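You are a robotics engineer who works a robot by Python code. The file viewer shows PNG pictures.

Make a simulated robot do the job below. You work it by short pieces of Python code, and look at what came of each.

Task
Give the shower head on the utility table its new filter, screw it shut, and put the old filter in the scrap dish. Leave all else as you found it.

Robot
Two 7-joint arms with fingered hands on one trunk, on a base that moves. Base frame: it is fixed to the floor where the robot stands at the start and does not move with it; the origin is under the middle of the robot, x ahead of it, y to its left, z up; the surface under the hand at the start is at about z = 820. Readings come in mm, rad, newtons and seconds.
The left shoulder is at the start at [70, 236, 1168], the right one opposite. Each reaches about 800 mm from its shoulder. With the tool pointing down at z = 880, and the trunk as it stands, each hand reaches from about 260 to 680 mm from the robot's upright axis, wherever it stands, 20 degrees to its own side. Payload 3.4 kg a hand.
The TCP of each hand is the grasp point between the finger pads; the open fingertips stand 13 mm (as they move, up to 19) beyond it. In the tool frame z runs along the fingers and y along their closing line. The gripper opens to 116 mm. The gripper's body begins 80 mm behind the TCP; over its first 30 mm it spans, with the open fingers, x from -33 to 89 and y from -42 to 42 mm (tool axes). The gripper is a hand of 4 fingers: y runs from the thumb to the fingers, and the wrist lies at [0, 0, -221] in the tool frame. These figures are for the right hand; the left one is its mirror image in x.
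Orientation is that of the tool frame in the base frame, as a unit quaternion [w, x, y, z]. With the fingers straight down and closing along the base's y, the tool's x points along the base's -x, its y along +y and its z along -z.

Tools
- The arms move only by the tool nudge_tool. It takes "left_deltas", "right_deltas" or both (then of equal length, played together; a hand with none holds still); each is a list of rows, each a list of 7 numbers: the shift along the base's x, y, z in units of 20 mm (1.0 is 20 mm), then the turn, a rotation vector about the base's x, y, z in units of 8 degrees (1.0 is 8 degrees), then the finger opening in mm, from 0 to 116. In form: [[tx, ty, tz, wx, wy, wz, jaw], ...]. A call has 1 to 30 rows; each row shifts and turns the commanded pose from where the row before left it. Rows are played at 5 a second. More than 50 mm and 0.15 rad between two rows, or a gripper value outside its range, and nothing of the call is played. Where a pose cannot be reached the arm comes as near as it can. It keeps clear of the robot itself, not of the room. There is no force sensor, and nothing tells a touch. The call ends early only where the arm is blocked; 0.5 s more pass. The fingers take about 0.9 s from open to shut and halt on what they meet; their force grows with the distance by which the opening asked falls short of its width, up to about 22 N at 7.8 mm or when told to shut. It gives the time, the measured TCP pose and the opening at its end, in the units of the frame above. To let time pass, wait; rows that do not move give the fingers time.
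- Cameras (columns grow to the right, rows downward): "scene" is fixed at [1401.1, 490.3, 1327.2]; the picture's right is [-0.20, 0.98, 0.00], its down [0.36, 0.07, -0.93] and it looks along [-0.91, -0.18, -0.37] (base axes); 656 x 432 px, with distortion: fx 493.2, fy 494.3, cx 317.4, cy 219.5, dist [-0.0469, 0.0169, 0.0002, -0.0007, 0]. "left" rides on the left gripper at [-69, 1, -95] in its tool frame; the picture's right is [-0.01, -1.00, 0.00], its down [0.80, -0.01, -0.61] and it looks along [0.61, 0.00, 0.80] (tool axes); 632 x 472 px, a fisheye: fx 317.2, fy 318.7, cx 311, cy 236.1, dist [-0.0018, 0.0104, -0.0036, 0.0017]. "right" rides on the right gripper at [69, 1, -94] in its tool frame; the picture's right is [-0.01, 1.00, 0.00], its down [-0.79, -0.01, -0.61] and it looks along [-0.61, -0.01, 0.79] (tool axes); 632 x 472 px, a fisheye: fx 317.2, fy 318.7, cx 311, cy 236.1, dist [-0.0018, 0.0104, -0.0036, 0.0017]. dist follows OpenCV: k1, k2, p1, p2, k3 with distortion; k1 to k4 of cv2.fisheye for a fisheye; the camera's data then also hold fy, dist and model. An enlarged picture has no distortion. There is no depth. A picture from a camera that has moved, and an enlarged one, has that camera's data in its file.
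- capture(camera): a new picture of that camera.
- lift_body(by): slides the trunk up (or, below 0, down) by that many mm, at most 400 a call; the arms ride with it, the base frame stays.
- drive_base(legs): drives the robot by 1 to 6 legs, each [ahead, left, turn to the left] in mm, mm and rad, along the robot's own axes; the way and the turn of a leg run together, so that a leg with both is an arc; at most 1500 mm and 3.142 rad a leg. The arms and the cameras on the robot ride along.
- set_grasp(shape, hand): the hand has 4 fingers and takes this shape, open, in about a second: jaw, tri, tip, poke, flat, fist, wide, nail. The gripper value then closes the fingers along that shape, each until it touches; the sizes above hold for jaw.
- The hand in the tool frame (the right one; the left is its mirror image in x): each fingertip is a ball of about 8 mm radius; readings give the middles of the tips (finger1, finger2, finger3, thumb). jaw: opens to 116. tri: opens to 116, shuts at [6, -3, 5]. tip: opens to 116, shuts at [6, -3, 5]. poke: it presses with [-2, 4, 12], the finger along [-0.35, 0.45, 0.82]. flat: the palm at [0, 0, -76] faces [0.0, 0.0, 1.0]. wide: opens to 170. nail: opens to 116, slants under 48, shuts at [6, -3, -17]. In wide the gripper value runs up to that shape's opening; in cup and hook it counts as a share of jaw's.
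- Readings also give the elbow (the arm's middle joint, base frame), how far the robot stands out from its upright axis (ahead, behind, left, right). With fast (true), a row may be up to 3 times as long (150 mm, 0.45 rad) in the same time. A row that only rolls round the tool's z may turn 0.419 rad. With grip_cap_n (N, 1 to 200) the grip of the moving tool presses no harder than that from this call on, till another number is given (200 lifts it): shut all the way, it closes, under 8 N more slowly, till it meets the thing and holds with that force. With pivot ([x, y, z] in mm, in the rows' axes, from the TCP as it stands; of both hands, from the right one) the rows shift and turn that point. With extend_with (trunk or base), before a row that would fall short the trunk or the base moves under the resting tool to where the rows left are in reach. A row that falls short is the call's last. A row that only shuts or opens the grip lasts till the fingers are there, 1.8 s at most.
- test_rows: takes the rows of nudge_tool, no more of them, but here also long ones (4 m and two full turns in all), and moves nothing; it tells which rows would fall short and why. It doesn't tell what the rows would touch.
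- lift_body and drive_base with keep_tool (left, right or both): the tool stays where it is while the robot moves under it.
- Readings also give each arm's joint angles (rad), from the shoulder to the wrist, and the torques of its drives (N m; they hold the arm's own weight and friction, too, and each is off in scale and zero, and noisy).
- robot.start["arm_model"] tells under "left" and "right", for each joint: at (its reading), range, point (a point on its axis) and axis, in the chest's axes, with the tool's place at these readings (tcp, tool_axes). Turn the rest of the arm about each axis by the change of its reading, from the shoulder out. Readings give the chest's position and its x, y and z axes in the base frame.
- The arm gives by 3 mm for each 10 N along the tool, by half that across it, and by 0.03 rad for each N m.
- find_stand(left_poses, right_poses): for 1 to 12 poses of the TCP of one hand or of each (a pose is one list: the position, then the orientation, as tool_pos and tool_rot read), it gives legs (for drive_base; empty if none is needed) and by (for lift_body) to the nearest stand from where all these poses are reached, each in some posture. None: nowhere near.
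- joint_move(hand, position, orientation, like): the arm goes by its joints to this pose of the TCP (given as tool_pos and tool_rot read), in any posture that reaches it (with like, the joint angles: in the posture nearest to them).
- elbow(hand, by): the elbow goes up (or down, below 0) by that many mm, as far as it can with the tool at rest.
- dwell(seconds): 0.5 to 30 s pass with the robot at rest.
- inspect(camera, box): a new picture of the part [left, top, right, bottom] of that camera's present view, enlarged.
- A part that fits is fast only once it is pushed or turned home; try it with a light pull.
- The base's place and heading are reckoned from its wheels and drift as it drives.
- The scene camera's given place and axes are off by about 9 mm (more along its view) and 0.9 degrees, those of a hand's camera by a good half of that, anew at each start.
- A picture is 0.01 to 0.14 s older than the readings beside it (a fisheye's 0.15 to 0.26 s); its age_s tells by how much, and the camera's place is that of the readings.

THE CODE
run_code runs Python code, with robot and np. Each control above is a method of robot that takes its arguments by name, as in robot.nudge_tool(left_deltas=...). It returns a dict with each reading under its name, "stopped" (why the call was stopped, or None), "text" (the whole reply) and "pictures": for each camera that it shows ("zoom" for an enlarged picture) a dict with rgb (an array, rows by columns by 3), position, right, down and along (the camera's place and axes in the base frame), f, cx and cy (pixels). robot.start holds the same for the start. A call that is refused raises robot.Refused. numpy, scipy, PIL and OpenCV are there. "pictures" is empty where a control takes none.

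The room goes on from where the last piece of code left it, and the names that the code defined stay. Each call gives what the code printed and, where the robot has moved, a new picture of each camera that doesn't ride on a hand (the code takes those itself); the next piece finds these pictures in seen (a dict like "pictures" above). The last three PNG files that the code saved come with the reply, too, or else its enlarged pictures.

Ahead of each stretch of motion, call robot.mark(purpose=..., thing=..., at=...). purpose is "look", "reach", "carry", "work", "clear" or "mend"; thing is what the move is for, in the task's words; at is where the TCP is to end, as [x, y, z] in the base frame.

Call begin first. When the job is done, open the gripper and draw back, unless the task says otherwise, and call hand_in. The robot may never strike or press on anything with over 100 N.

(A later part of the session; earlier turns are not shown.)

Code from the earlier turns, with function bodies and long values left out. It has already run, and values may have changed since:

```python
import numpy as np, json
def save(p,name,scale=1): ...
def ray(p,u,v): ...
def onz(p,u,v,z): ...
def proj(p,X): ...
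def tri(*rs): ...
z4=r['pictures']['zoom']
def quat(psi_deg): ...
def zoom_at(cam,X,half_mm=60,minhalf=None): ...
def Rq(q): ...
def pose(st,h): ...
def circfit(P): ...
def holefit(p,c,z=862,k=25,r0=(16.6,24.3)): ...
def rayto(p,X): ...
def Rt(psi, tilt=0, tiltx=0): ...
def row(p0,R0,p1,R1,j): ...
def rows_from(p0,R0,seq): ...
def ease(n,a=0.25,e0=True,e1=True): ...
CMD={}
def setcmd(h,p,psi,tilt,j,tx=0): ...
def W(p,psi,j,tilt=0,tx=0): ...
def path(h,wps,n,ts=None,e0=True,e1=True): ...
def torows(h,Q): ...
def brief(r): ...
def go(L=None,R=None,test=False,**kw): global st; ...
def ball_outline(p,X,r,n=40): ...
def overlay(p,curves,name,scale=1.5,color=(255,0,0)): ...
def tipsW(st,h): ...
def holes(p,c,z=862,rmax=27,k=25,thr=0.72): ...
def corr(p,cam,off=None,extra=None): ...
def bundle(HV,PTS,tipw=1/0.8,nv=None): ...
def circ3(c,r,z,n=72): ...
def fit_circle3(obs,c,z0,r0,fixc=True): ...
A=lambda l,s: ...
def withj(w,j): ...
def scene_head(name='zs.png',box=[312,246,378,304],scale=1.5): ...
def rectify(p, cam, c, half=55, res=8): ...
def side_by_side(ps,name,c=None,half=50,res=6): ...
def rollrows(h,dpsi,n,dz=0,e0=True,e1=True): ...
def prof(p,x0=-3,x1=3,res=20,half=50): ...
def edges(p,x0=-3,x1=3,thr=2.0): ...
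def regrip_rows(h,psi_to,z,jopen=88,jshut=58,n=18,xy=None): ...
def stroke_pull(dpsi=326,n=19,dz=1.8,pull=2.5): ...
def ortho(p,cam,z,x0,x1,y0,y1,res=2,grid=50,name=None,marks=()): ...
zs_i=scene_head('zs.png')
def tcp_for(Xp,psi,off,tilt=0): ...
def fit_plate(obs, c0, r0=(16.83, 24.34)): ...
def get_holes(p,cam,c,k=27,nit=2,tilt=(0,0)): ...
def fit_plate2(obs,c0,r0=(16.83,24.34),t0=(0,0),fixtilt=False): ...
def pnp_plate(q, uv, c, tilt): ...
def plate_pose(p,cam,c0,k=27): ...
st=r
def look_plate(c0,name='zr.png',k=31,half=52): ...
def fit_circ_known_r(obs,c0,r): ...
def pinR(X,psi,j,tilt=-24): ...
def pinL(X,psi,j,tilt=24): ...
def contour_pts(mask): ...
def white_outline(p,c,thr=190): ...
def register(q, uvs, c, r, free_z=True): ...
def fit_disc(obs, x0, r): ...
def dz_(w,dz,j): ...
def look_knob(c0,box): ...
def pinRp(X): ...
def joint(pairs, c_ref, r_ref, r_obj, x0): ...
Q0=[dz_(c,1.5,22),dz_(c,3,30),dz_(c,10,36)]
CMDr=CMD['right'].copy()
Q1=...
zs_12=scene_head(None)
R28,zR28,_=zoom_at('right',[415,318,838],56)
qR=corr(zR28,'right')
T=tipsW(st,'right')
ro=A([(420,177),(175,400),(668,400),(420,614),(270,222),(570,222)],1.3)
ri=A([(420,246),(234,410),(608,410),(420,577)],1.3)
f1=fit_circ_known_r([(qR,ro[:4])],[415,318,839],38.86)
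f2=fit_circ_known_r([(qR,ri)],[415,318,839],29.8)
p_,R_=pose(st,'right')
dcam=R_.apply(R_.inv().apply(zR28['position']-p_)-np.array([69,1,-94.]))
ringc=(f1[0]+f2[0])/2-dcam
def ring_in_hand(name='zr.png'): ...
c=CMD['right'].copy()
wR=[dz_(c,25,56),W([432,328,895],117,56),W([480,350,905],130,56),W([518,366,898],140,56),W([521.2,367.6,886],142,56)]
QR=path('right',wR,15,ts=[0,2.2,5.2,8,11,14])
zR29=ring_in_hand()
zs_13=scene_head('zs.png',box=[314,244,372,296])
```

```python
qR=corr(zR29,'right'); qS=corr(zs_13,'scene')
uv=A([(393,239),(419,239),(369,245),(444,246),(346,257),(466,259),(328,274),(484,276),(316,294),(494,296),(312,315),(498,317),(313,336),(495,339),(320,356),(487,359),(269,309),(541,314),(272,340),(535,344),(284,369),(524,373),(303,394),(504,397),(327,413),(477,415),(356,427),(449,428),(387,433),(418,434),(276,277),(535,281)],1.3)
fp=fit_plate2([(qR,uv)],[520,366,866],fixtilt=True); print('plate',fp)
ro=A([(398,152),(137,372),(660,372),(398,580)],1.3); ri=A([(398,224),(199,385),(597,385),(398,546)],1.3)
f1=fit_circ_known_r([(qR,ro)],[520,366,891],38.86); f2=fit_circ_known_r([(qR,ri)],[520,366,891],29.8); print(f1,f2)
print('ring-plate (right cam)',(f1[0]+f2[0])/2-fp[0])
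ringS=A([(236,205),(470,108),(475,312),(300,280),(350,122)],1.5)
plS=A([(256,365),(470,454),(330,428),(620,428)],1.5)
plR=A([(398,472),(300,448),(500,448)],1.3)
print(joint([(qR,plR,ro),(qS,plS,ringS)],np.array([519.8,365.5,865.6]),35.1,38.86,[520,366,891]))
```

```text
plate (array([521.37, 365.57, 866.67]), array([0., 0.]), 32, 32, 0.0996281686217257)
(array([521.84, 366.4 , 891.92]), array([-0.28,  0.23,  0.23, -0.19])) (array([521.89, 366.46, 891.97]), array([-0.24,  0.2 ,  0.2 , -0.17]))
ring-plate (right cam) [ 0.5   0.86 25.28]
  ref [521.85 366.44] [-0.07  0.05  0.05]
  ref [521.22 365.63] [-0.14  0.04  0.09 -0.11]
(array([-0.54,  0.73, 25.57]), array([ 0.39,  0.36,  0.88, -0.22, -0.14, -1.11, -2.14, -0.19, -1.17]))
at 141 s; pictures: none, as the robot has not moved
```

```python
c=CMD['right'].copy(); a=c.copy(); a[:3]+=[-0.2,-0.85,-4]; b=c.copy(); b[:3]+=[-0.2,-0.85,-11.5]
r=go(None,path('right',[a,b],5,ts=[0,2,5]))
zs_14=scene_head('zs.png',box=[314,244,372,296]); zR30=ring_in_hand()
for z in (zs_13,zs_14): print(edges(z,thr=4.5))
```

```text
t 142.9 stopped None
left [483.  499.3 836. ] psi 106.1 z-axis [0.023, -0.072, -0.997] grip 23.7 q [0.784, 0.969, -1.044, 2.037, -1.99, 1.545, 1.227] tau [12.55, 3.92, 5.48, 2.3, 0.07, 0.13, -0.08]
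    cmd [483.2 502.  835.8 106.    4.    0.   10. ] tips [[-19.0, 16.0, 2.4], [19.4, 17.0, 3.4], [18.5, -17.7, 4.3], [-17.6, -18.6, 4.4]]
right [520.1 366.  876.9] psi 141.9 z-axis [0.004, -0.001, -1.0] grip 65.7 q [1.525, 0.024, -1.744, 1.337, 1.56, -1.389, -2.731] tau [12.4, 0.38, 6.59, -0.07, -0.17, -0.03, -0.04]
    cmd [521.   366.75 874.5  142.     0.     0.    56.  ] tips [[19.8, 41.1, 4.6], [-18.9, 39.7, 4.6], [-18.7, -40.4, 4.9], [18.5, -41.2, 4.6]]
["right joints allow a turn about the tool's z of: [5.76, -0.175]"]
[(-48.6, 6.2), (-45.0, 4.7), (-37.5, 12.6), (-31.1, 12.4), (-28.05, 20.5), (-25.3, 25.8), (-2.85, 6.8), (1.4, 8.7), (3.95, 7.1), (4.55, 7.5), (33.95, 27.0)]
[(-45.2, 9.5), (-41.45, 21.6), (-38.7, 10.4), (-34.65, 4.6), (-31.1, 10.2), (-28.1, 25.8), (-18.45, 7.3), (-10.7, 6.0), (7.35, 5.6), (33.95, 27.4)]
at 143 s; pictures: scene, zs.png, zr.png
```

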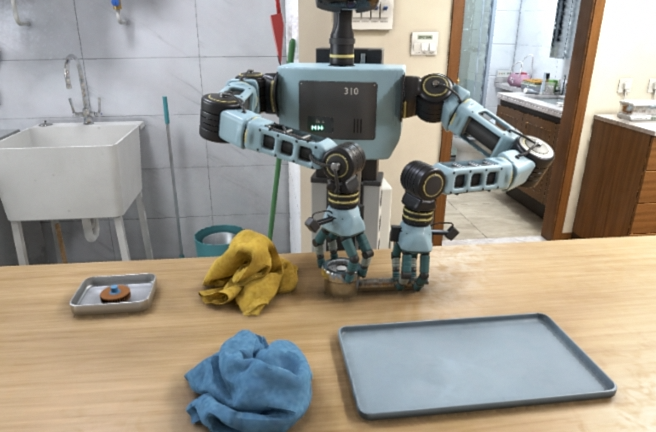

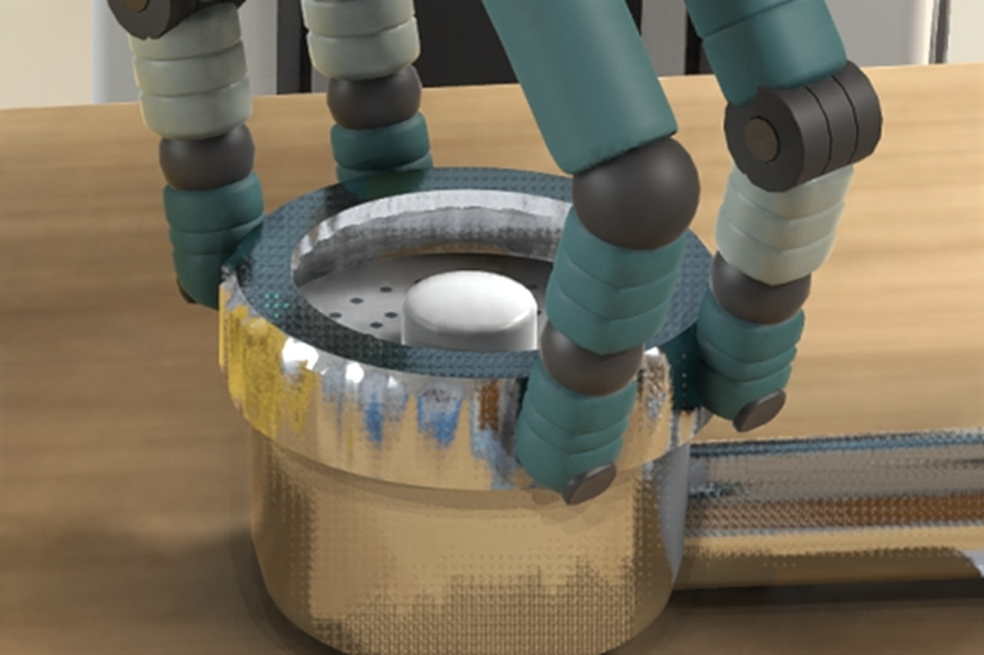

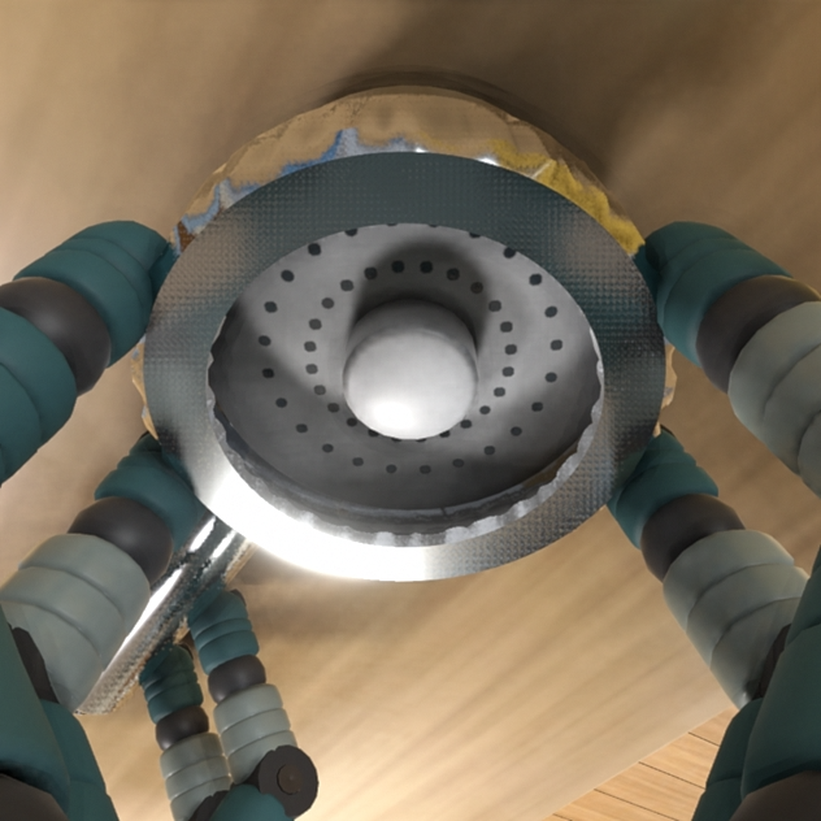

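```python
c=CMD['right'].copy(); c[2]-=8.0
r=go(None,path('right',[c],4))
zs_15=scene_head(None); side_by_side([z4,zs_15],'cmp.png')
print(edges(zs_15,thr=4.5))
```

```text
t 144.3 stopped None
left [482.9 499.2 835.9] psi 106.1 z-axis [0.023, -0.072, -0.997] grip 23.7 q [0.782, 0.967, -1.045, 2.037, -1.993, 1.543, 1.225] tau [12.37, 5.28, 5.46, 2.04, -0.07, 0.14, -0.04]
    cmd [483.2 502.  835.8 106.    4.    0.   10. ] tips [[-19.0, 16.0, 2.4], [19.4, 17.0, 3.4], [18.5, -17.7, 4.3], [-17.6, -18.6, 4.4]]
right [519.8 365.3 868.4] psi 141.8 z-axis [0.001, -0.003, -1.0] grip 65.6 q [1.525, 0.021, -1.772, 1.333, 1.569, -1.363, -2.731] tau [11.68, 0.5, 6.29, 0.21, -0.03, -0.31, -0.01]
    cmd [521.   366.75 866.5  142.     0.     0.    56.  ] tips [[19.8, 41.1, 4.6], [-18.9, 39.7, 4.6], [-18.7, -40.4, 4.9], [18.5, -41.2, 4.6]]
["right joints allow a turn about the tool's z of: [5.76, -0.175]"]
[(-39.2, 7.6), (-35.45, 19.3), (-32.55, 18.5), (-31.2, 5.2), (-28.35, 23.9), (-10.8, 6.2), (-8.25, 8.8), (36.85, 7.2), (49.85, 8.7)]
at 144 s; pictures: scene, cmp.png
```

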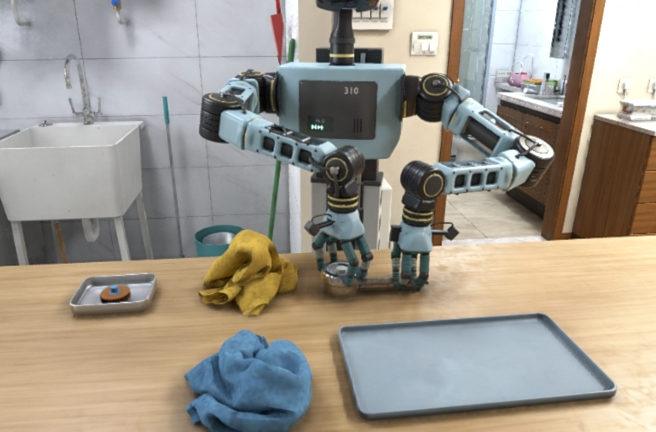

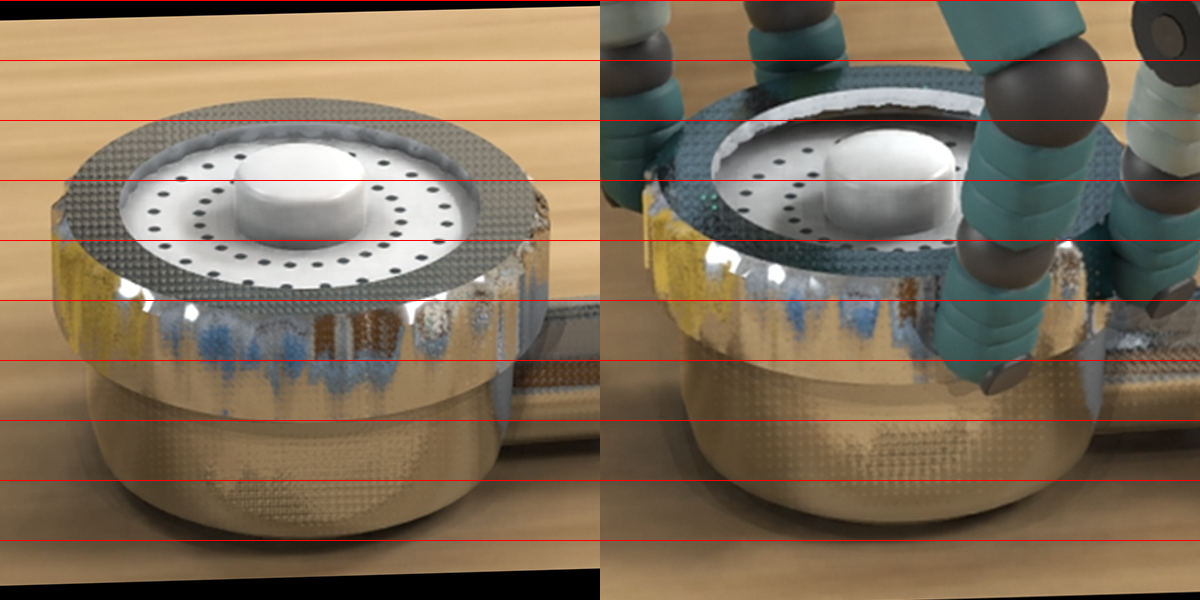

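```python
robot.mark(purpose='work',thing='shower head screw ring (screw shut)',at=[520,366,864])
Q=rollrows('right',-326,20,dz=-1.8); Q[:,2]-=np.minimum(1,np.arange(1,21)/3)*1.0
r=go(None,Q)
zs_16=scene_head(None); side_by_side([zs_15,zs_16],'cmp.png')
print(edges(zs_16,thr=4.5))
zR31=ring_in_hand()
```

```text
t 149.0 stopped None
left [482.9 499.6 836.2] psi 106.1 z-axis [0.023, -0.072, -0.997] grip 23.7 q [0.789, 0.97, -1.04, 2.04, -1.983, 1.55, 1.225] tau [11.98, 4.23, 5.16, 2.22, 0.03, 0.36, -0.04]
    cmd [483.2 502.  835.8 106.    4.    0.   10. ] tips [[-19.0, 16.0, 2.4], [19.4, 17.0, 3.4], [18.5, -17.7, 4.3], [-17.6, -18.6, 4.4]]
right [519.3 365.5 865.8] psi 176.2 z-axis [-0.006, 0.0, -1.0] grip 65.5 q [1.548, 0.014, -1.792, 1.325, 1.607, -1.349, 2.944] tau [11.1, 0.17, 5.47, -1.16, -0.36, -0.02, 0.13]
    cmd [ 521.    366.75  863.7  -184.      0.      0.     56.  ] tips [[19.8, 41.1, 4.6], [-18.9, 39.7, 4.6], [-18.7, -40.4, 4.9], [17.9, -41.2, 3.3]]
["right joints allow a turn about the tool's z of: [0.0, -5.934]"]
[(-38.05, 8.9), (-37.35, 5.1), (-34.2, 15.5), (-31.45, 18.0), (-28.6, 23.3), (-10.95, 6.3), (-6.65, 6.5), (-2.2, 5.6), (36.65, 5.8), (49.85, 8.9)]
at 149 s; pictures: scene, cmp.png, zr.png
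```

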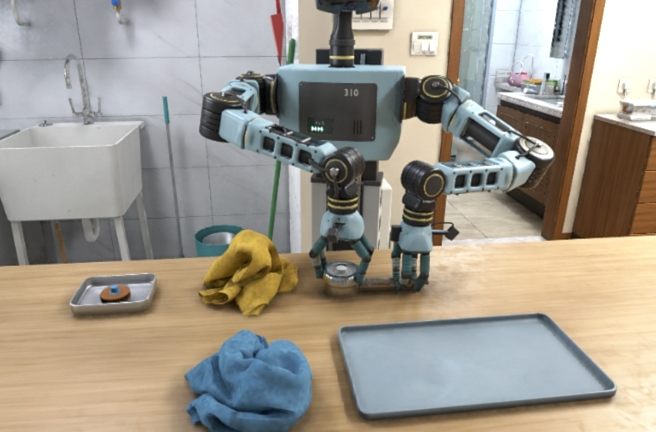

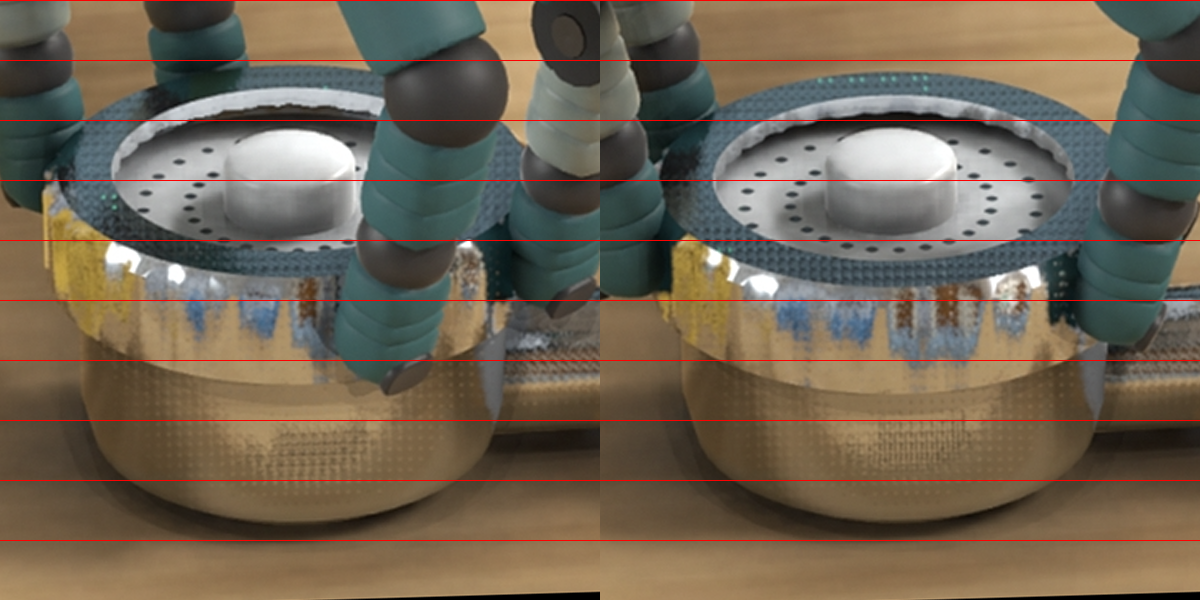

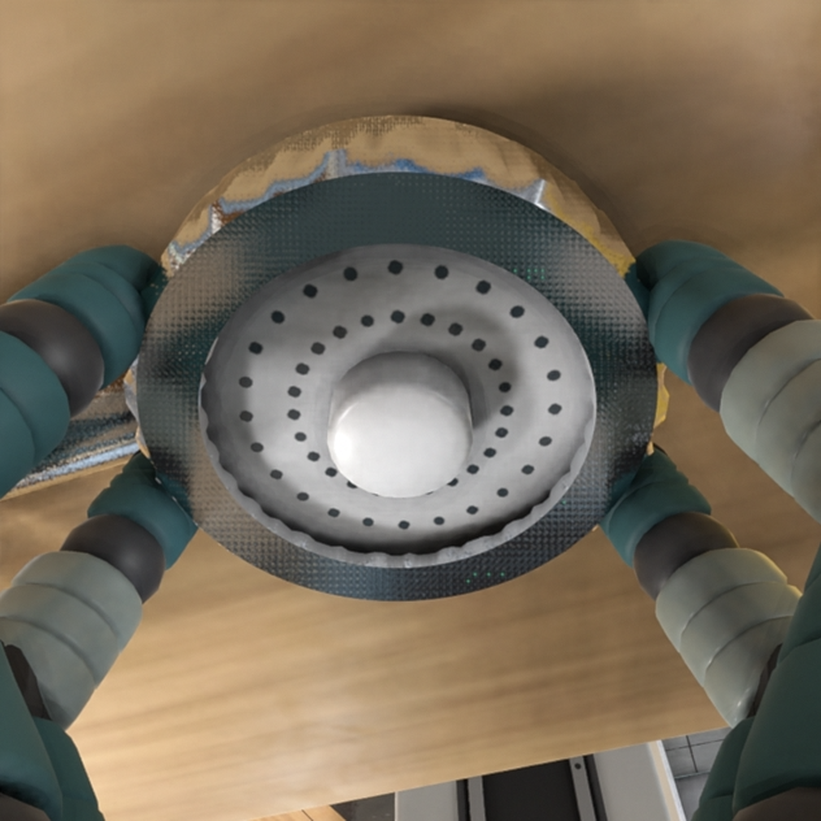

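```python
r=go(None,regrip_rows('right',142,864.8,jopen=88,jshut=56))
zs_17=scene_head(None)
Q=rollrows('right',-326,20,dz=-1.8)
r=go(None,Q)
zs_18=scene_head(None); side_by_side([zs_17,zs_18],'cmp.png')
for z in (zs_17,zs_18): print(edges(z,thr=4.5))
zR32=ring_in_hand()
```

```text
t 154.4 stopped None
left [483.  499.7 836.2] psi 106.0 z-axis [0.023, -0.072, -0.997] grip 23.7 q [0.789, 0.972, -1.04, 2.042, -1.983, 1.55, 1.225] tau [11.92, 4.86, 5.43, 2.18, 0.02, 0.2, 0.0]
    cmd [483.2 502.  835.8 106.    4.    0.   10. ] tips [[-19.0, 16.0, 2.4], [19.4, 17.0, 3.4], [18.5, -17.7, 4.3], [-17.6, -18.6, 4.4]]
right [519.8 365.  865.8] psi 142.2 z-axis [-0.003, 0.003, -1.0] grip 65.8 q [1.518, 0.026, -1.756, 1.332, 1.566, -1.374, -2.747] tau [12.73, 0.94, 6.26, -0.44, -0.15, -0.17, 0.04]
    cmd [521.   366.75 864.8  142.     0.     0.    56.  ] tips [[19.8, 41.1, 4.6], [-18.8, 41.3, 5.0], [-18.9, -42.6, 4.8], [19.2, -39.6, 4.2]]
["right joints allow a turn about the tool's z of: [5.76, -0.175]"]
t 159.0 stopped None
left [483.  499.4 836.1] psi 106.0 z-axis [0.023, -0.075, -0.997] grip 23.9 q [0.782, 0.97, -1.044, 2.037, -1.99, 1.541, 1.223] tau [11.75, 6.06, 5.39, 1.89, -0.15, 0.44, -0.03]
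    cmd [483.2 502.  835.8 106.    4.    0.   10. ] tips [[-19.0, 16.0, 2.4], [19.4, 17.0, 3.4], [18.5, -17.7, 4.3], [-17.6, -18.6, 4.4]]
right [520.2 364.7 864.8] psi 176.2 z-axis [-0.008, 0.002, -1.0] grip 65.6 q [1.532, 0.016, -1.792, 1.319, 1.592, -1.344, 2.941] tau [11.14, 0.17, 5.34, 0.29, 0.1, -0.47, 0.08]
    cmd [ 521.    366.75  863.   -184.      0.      0.     56.  ] tips [[19.0, 40.1, 4.6], [-18.8, 41.3, 5.0], [-18.9, -42.6, 4.8], [18.7, -39.9, 4.1]]
["right joints allow a turn about the tool's z of: [0.0, -5.934]"]
[(-38.15, 8.9), (-37.3, 5.0), (-34.35, 15.4), (-31.5, 18.2), (-28.75, 24.6), (-11.15, 7.4), (-9.85, 4.8), (-8.95, 4.6), (-8.25, 6.4), (-6.8, 16.1), (36.7, 6.6), (49.85, 8.9)]
[(-36.5, 7.1), (-32.65, 10.3), (-29.9, 7.6), (-28.7, 20.4), (-11.1, 9.1), (-8.95, 4.9), (-5.3, 5.6), (-0.85, 5.1), (17.05, 5.1), (36.5, 5.8), (49.85, 8.9)]
at 159 s; pictures: scene, cmp.png, zr.png
```

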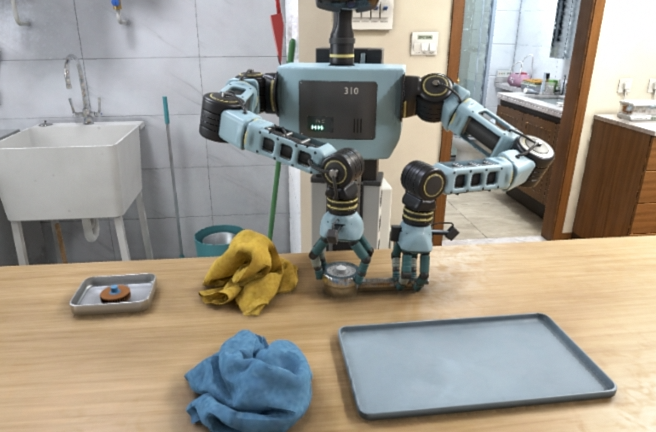

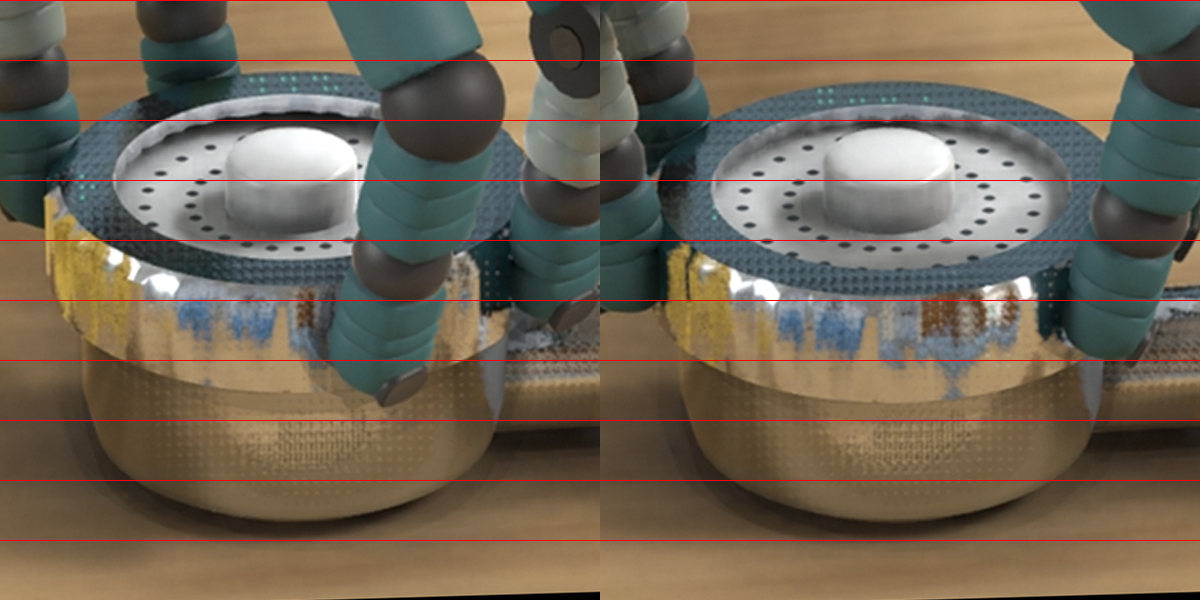

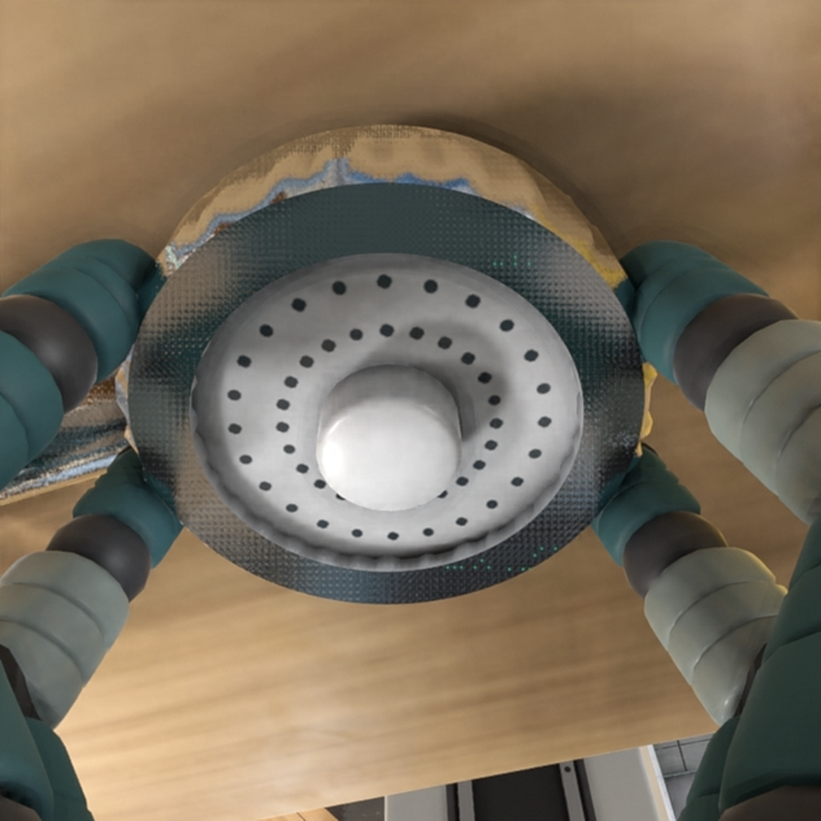

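```python
r=go(None,regrip_rows('right',-44,864.2,jopen=88,jshut=56,n=9))
zA=ring_in_hand('zr0.png')
r=go(None,rollrows('right',-72,7,dz=-0.4))
zB=ring_in_hand('zr.png')
zs_19=scene_head(None); side_by_side([z4,zs_19],'cmp.png'); print(edges(zs_19,thr=4.5))
```

```text
t 162.4 stopped None
left [482.9 499.5 836.3] psi 106.0 z-axis [0.022, -0.074, -0.997] grip 23.8 q [0.784, 0.97, -1.044, 2.037, -1.988, 1.543, 1.222] tau [12.27, 5.34, 5.54, 1.83, -0.14, 0.2, -0.01]
    cmd [483.2 502.  835.8 106.    4.    0.   10. ] tips [[-19.0, 16.0, 2.4], [19.4, 17.0, 3.4], [18.5, -17.7, 4.3], [-19.5, -17.8, 3.6]]
right [518.9 364.  866.2] psi -43.8 z-axis [0.0, -0.004, -1.0] grip 65.1 q [1.52, 0.021, -1.772, 1.332, 1.564, -1.363, 0.508] tau [12.53, 0.42, 6.52, 0.44, -0.04, -0.12, -0.02]
    cmd [521.   366.75 864.2  -44.     0.     0.    56.  ] tips [[19.2, 42.1, 4.1], [-18.8, 41.3, 5.0], [-19.6, -40.0, 4.3], [18.7, -39.9, 4.1]]
["right joints allow a turn about the tool's z of: [2.443, -3.491]"]
t 164.6 stopped None
left [482.9 499.6 836.3] psi 106.0 z-axis [0.023, -0.075, -0.997] grip 23.8 q [0.785, 0.97, -1.042, 2.037, -1.986, 1.545, 1.225] tau [11.91, 4.47, 5.26, 2.08, -0.04, 0.38, -0.04]
    cmd [483.2 502.  835.8 106.    4.    0.   10. ] tips [[-19.0, 16.0, 2.4], [19.4, 17.0, 3.4], [18.5, -17.7, 4.3], [-19.5, -17.8, 3.6]]
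right [519.6 364.4 865. ] psi -115.8 z-axis [-0.005, -0.003, -1.0] grip 65.1 q [1.539, 0.016, -1.794, 1.325, 1.599, -1.347, 1.758] tau [12.02, 0.71, 5.69, -0.89, -0.45, -0.28, -0.02]
    cmd [ 521.    366.75  863.8  -116.      0.      0.     56.  ] tips [[19.2, 42.1, 4.1], [-18.8, 41.3, 5.0], [-19.6, -40.0, 4.3], [19.9, -40.3, 4.3]]
["right joints allow a turn about the tool's z of: [1.222, -4.712]"]
[(-31.9, 13.7), (-28.25, 12.0), (-18.55, 4.8), (-10.6, 10.8), (-8.4, 5.6), (-7.75, 6.9), (-4.3, 16.6), (37.1, 5.7), (49.85, 7.7)]
at 165 s; pictures: scene, zr0.png, zr.png, cmp.png
```

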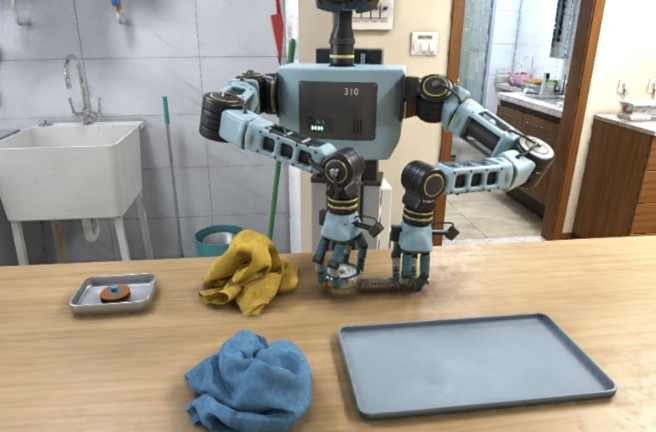

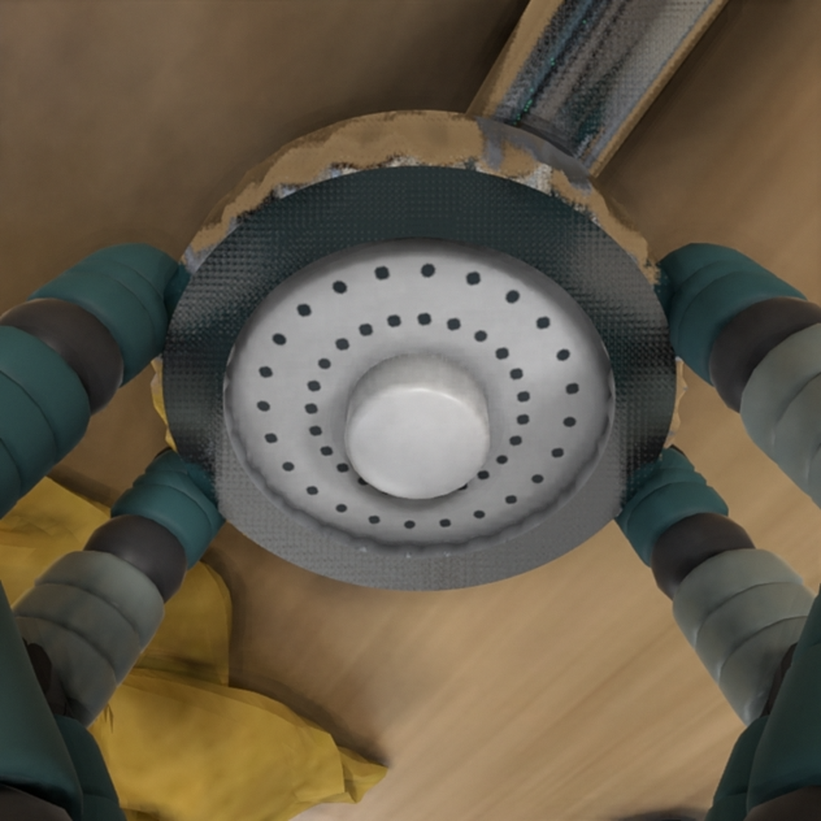

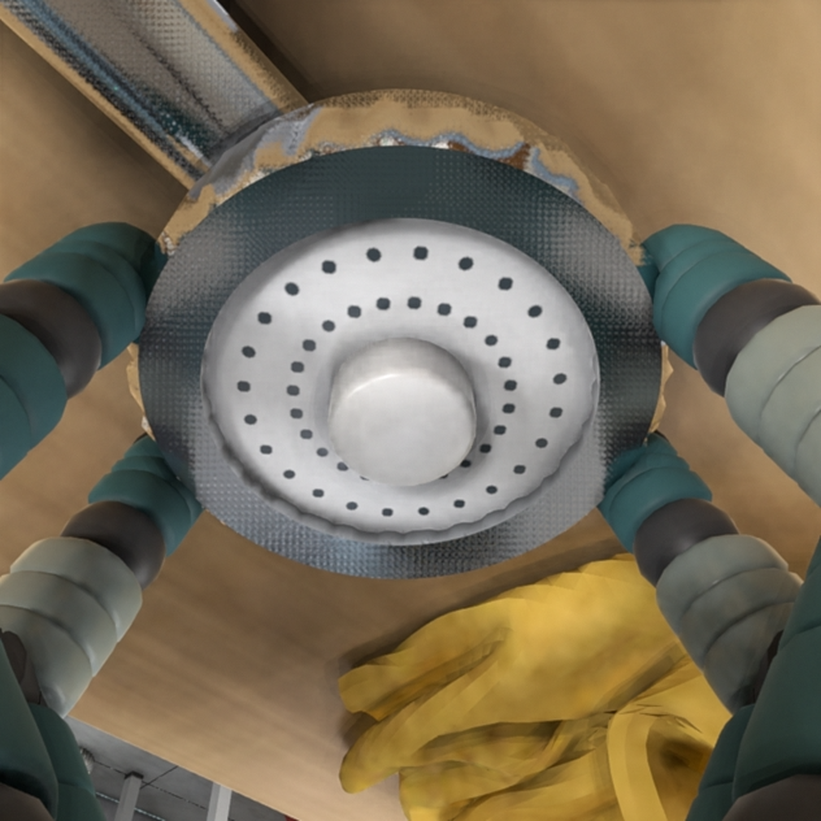

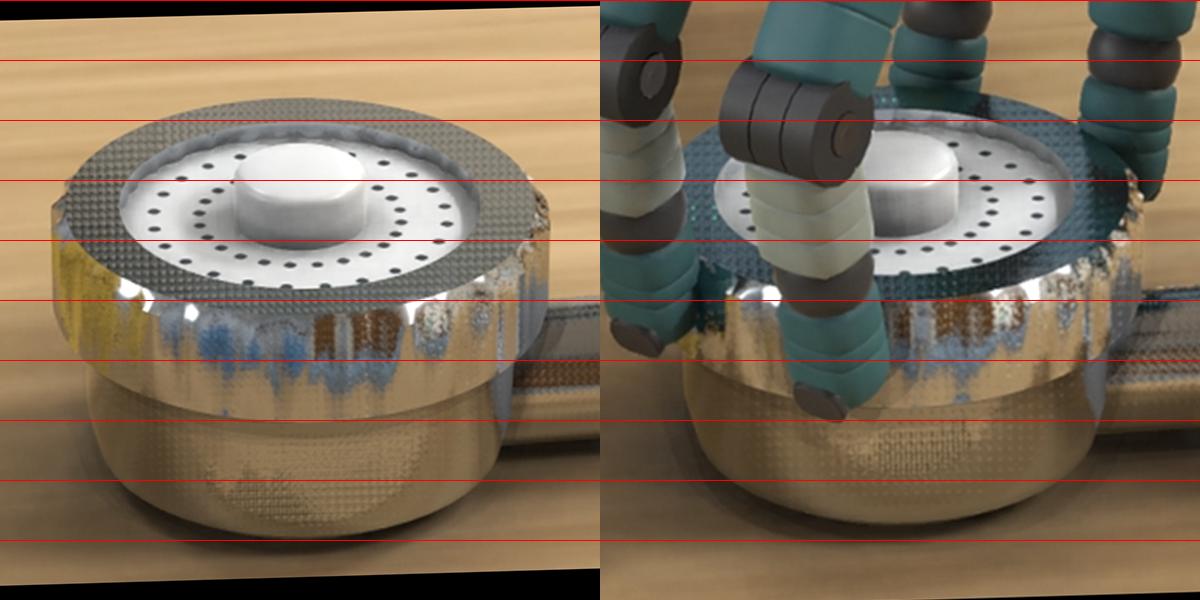

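```python
def tau7(n=6):
    return st['right_joint torques'][6]
for k in range(3):
    r=go(None,rollrows('right',-16,3,e0=False,e1=False))
    if abs(tau7())>0.25: break
zC=ring_in_hand('zr.png')
zs_20=scene_head(None); side_by_side([z4,zs_20],'cmp.png'); print(edges(zs_20,thr=4.5))
```

```text
t 166.0 stopped None
left [483.1 499.6 836.2] psi 106.0 z-axis [0.023, -0.075, -0.997] grip 23.8 q [0.785, 0.97, -1.042, 2.037, -1.986, 1.545, 1.223] tau [11.25, 5.08, 4.82, 2.33, 0.31, 0.41, -0.06]
    cmd [483.2 502.  835.8 106.    4.    0.   10. ] tips [[-19.0, 16.0, 2.4], [19.4, 17.0, 3.4], [18.5, -17.7, 4.3], [-19.5, -17.8, 3.6]]
right [519.8 364.7 864.8] psi -131.5 z-axis [-0.007, 0.001, -1.0] grip 65.0 q [1.531, 0.016, -1.784, 1.319, 1.59, -1.353, 2.028] tau [12.96, 1.63, 5.5, -1.12, -0.77, 0.1, 0.18]
    cmd [ 521.    366.75  863.8  -132.      0.      0.     56.  ] tips [[19.2, 42.1, 4.1], [-18.8, 41.3, 5.0], [-19.6, -40.0, 4.3], [18.7, -41.2, 4.5]]
["right joints allow a turn about the tool's z of: [0.873, -4.887]"]
t 167.3 stopped None
left [482.9 500.6 836.4] psi 106.0 z-axis [0.023, -0.075, -0.997] grip 24.2 q [0.785, 0.969, -1.044, 2.033, -1.988, 1.543, 1.22] tau [10.18, 3.88, 3.92, 2.56, 0.74, 0.78, 0.0]
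    cmd [483.2 502.  835.8 106.    4.    0.   10. ] tips [[-19.0, 16.0, 2.4], [19.4, 17.0, 3.4], [18.5, -17.7, 4.3], [-19.5, -17.8, 3.6]]
right [519.9 364.8 864.8] psi -146.5 z-axis [-0.011, 0.003, -1.0] grip 65.0 q [1.538, 0.014, -1.796, 1.319, 1.604, -1.342, 2.288] tau [13.24, 2.09, 5.24, -2.45, -0.88, -0.19, 0.66]
    cmd [ 521.    366.75  863.8  -148.      0.      0.     56.  ] tips [[19.0, 40.7, 4.9], [-18.8, 41.3, 5.0], [-19.6, -40.0, 4.3], [18.7, -41.2, 4.5]]
["right joints allow a turn about the tool's z of: [0.698, -5.236]"]
[(-35.65, 5.9), (-31.8, 10.8), (-28.05, 11.9), (-18.5, 5.2), (-10.4, 10.2), (-8.2, 5.0), (-7.55, 6.0), (-4.6, 6.1), (-3.95, 11.6), (0.45, 6.6), (18.2, 4.5), (37.3, 5.4), (37.55, 5.5), (49.85, 8.6)]
at 167 s; pictures: scene, zr.png, cmp.png
```

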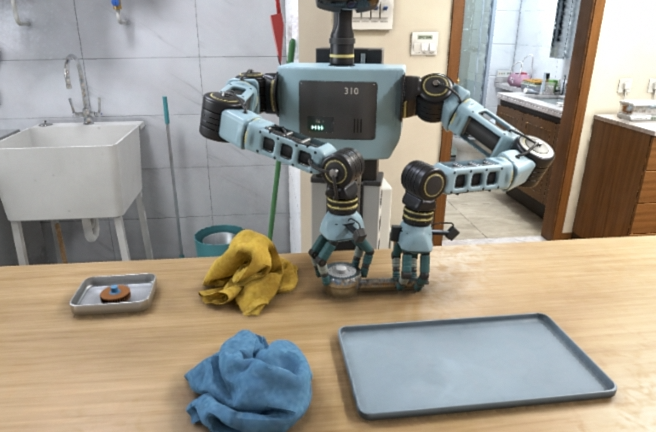

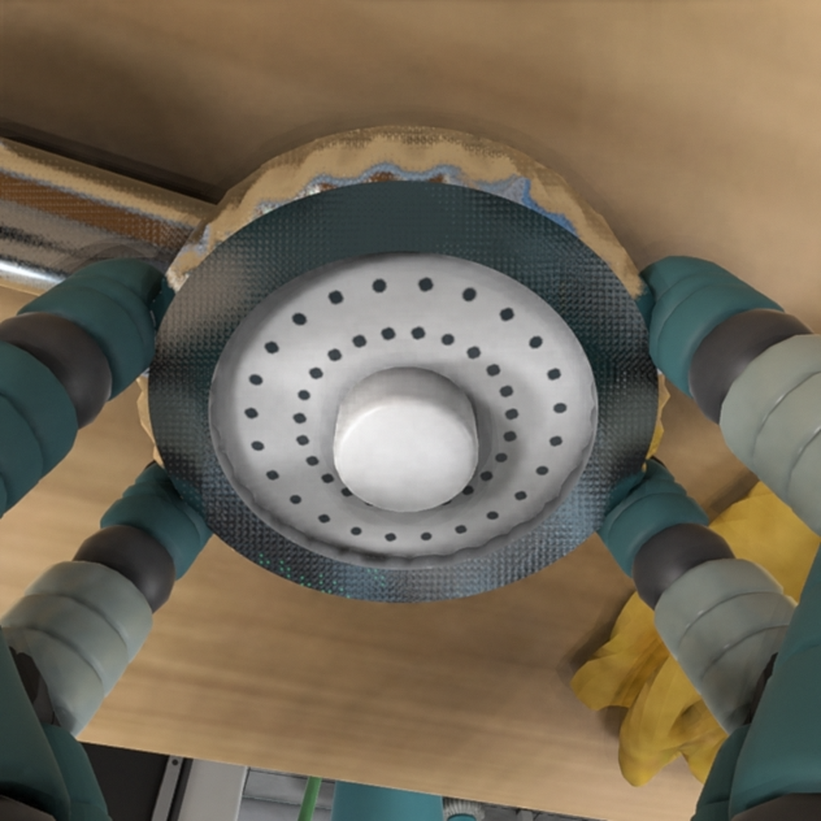

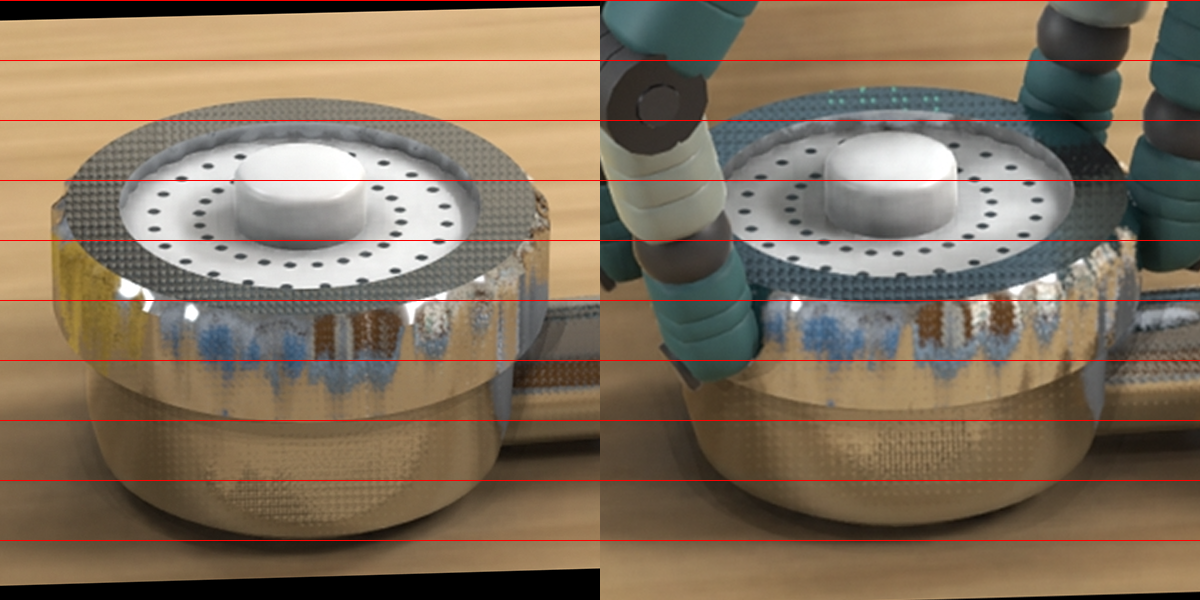

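```python
r=go(None,rollrows('right',-8,2,e0=False,e1=False))
zD=ring_in_hand('zr.png')
zs_21=scene_head(None); side_by_side([zs_20,zs_21],'cmp.png',res=7); print(edges(zs_21,thr=4.5))
```

```text
t 168.3 stopped None
left [483.4 500.7 836.4] psi 105.9 z-axis [0.026, -0.075, -0.997] grip 24.3 q [0.785, 0.969, -1.044, 2.033, -1.988, 1.541, 1.216] tau [9.61, 4.14, 3.68, 2.88, 1.08, 0.88, 0.09]
    cmd [483.2 502.  835.8 106.    4.    0.   10. ] tips [[-19.0, 16.0, 2.4], [19.4, 17.0, 3.4], [18.5, -17.7, 4.3], [-19.5, -17.8, 3.6]]
right [517.4 365.1 865.3] psi -153.9 z-axis [-0.008, 0.006, -1.0] grip 65.0 q [1.536, 0.019, -1.792, 1.328, 1.597, -1.342, 2.421] tau [12.8, 3.1, 5.62, -2.95, -1.04, 0.02, 1.02]
    cmd [ 521.    366.75  863.8  -156.      0.      0.     56.  ] tips [[19.0, 40.7, 4.9], [-18.8, 41.3, 5.0], [-19.6, -40.0, 4.3], [18.7, -41.2, 4.5]]
["right joints allow a turn about the tool's z of: [0.524, -5.411]"]
[(-36.1, 7.6), (-32.2, 10.1), (-28.55, 6.5), (-18.65, 4.8), (-10.85, 12.5), (-8.7, 5.1), (-8.0, 7.7), (-4.4, 14.4), (-0.05, 9.5), (17.75, 4.6), (36.65, 5.9), (49.85, 8.7)]
at 168 s; pictures: scene, zr.png, cmp.png
```

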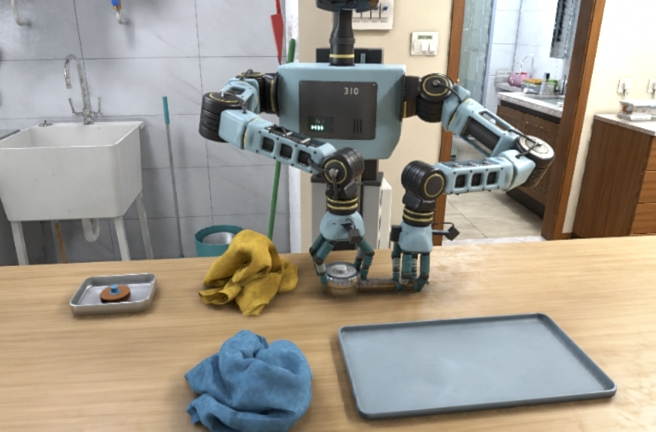

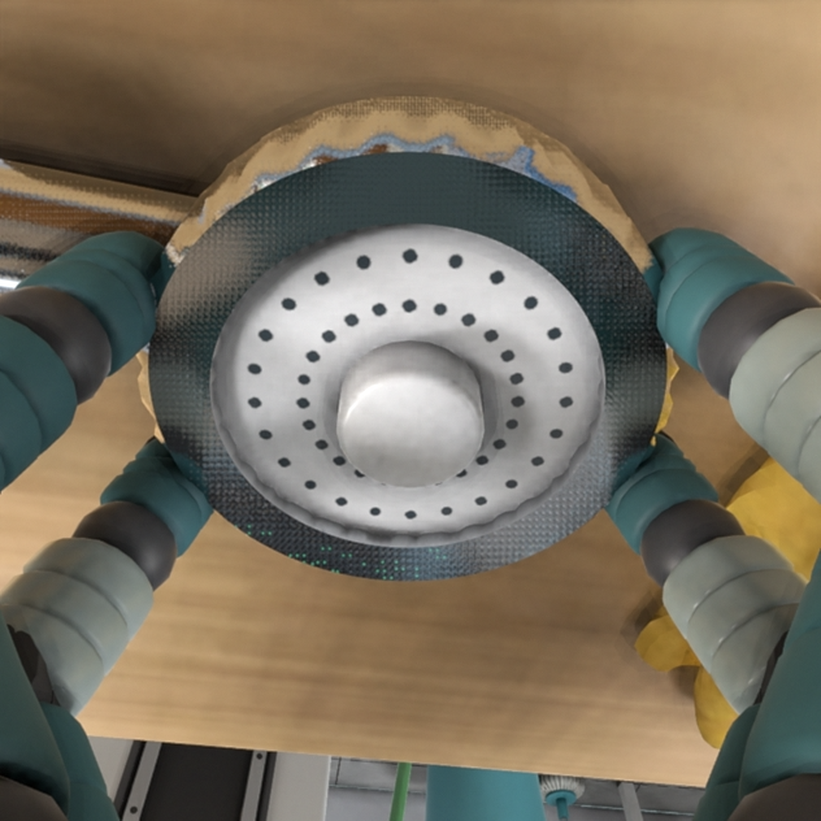

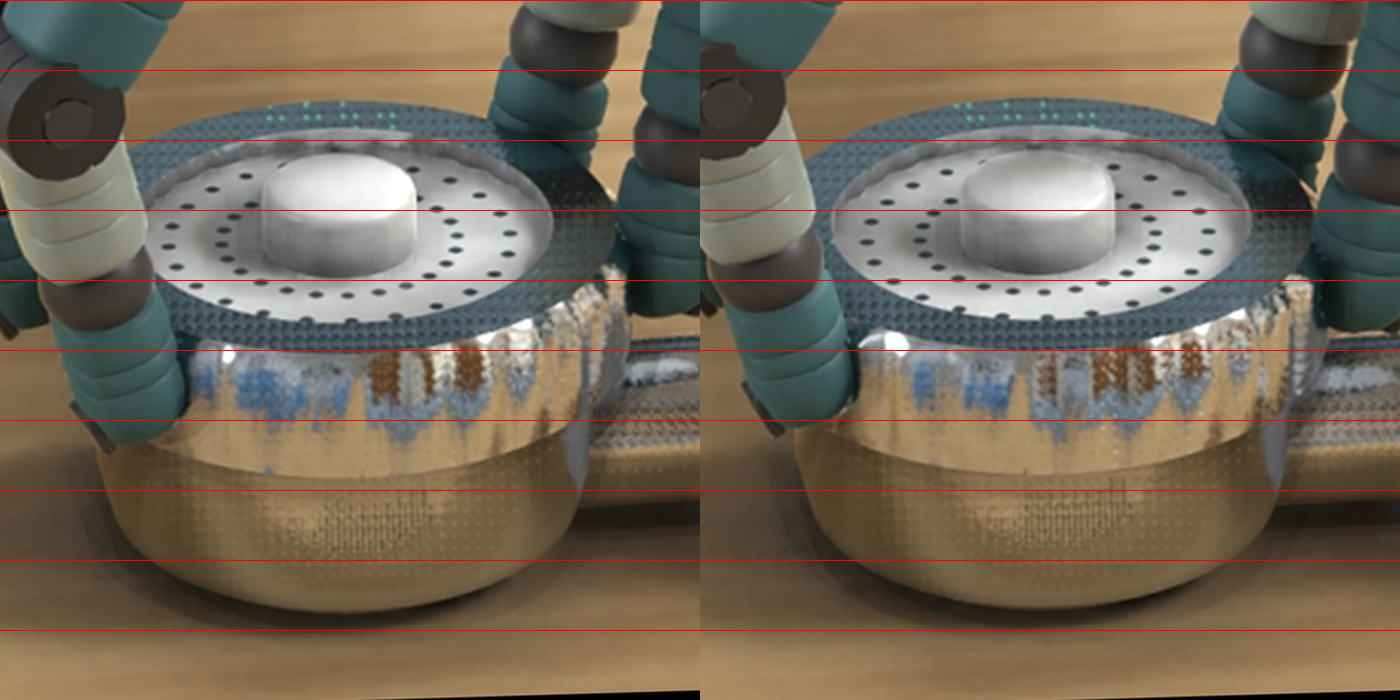

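```python
def polar(z,name=None):
    q=corr(z,'right'); p_,R_=pose(st,'right')
    pp=plate_pose(z,'right',[p_[0],p_[1],866],31)
    return pp
print(polar(zD))
r=go(None,rollrows('right',-10,3,e0=False,e1=False))
zE=ring_in_hand('zr.png'); print(polar(zE))
zs_22=scene_head(None); side_by_side([zs_21,zs_22],'cmp.png',res=7); print(edges(zs_22,thr=4.5))
```

```text
(array([519.07, 364.72, 866.05]), array([ 0.21, -0.26, -4.06]), 0.29422557743552374, 45, 48)
t 169.6 stopped None
left [483.9 500.5 837.8] psi 105.8 z-axis [0.026, -0.075, -0.997] grip 24.7 q [0.787, 0.969, -1.042, 2.03, -1.988, 1.543, 1.213] tau [8.78, 2.79, 2.85, 3.14, 1.79, 1.01, 0.17]
    cmd [483.2 502.  835.8 106.    4.    0.   10. ] tips [[-19.1, 14.6, 3.5], [19.4, 17.0, 3.4], [18.5, -17.7, 4.3], [-18.6, -19.6, 4.0]]
right [516.9 365.  864.9] psi -163.0 z-axis [-0.009, 0.005, -1.0] grip 64.8 q [1.531, 0.023, -1.787, 1.333, 1.593, -1.347, 2.583] tau [14.42, 3.86, 6.28, -4.76, -1.62, 0.48, 1.52]
    cmd [ 521.    366.75  863.8  -166.      0.      0.     56.  ] tips [[19.0, 40.7, 4.9], [-18.8, 41.3, 5.0], [-19.6, -40.0, 4.3], [18.7, -41.2, 4.5]]
["right joints allow a turn about the tool's z of: [0.349, -5.585]"]
(array([516.29, 363.96, 867.6 ]), array([ 0.81, -0.23, -5.68]), 0.27485316056202946, 44, 47)
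[(-37.4, 5.9), (-33.4, 7.3), (-29.6, 8.4), (-11.85, 8.3), (-9.65, 4.9), (-8.9, 9.6), (-5.95, 5.6), (-5.2, 17.5), (-0.8, 6.2), (16.85, 6.2), (35.85, 7.8), (49.85, 8.8)]
at 170 s; pictures: scene, zr.png, cmp.png
```

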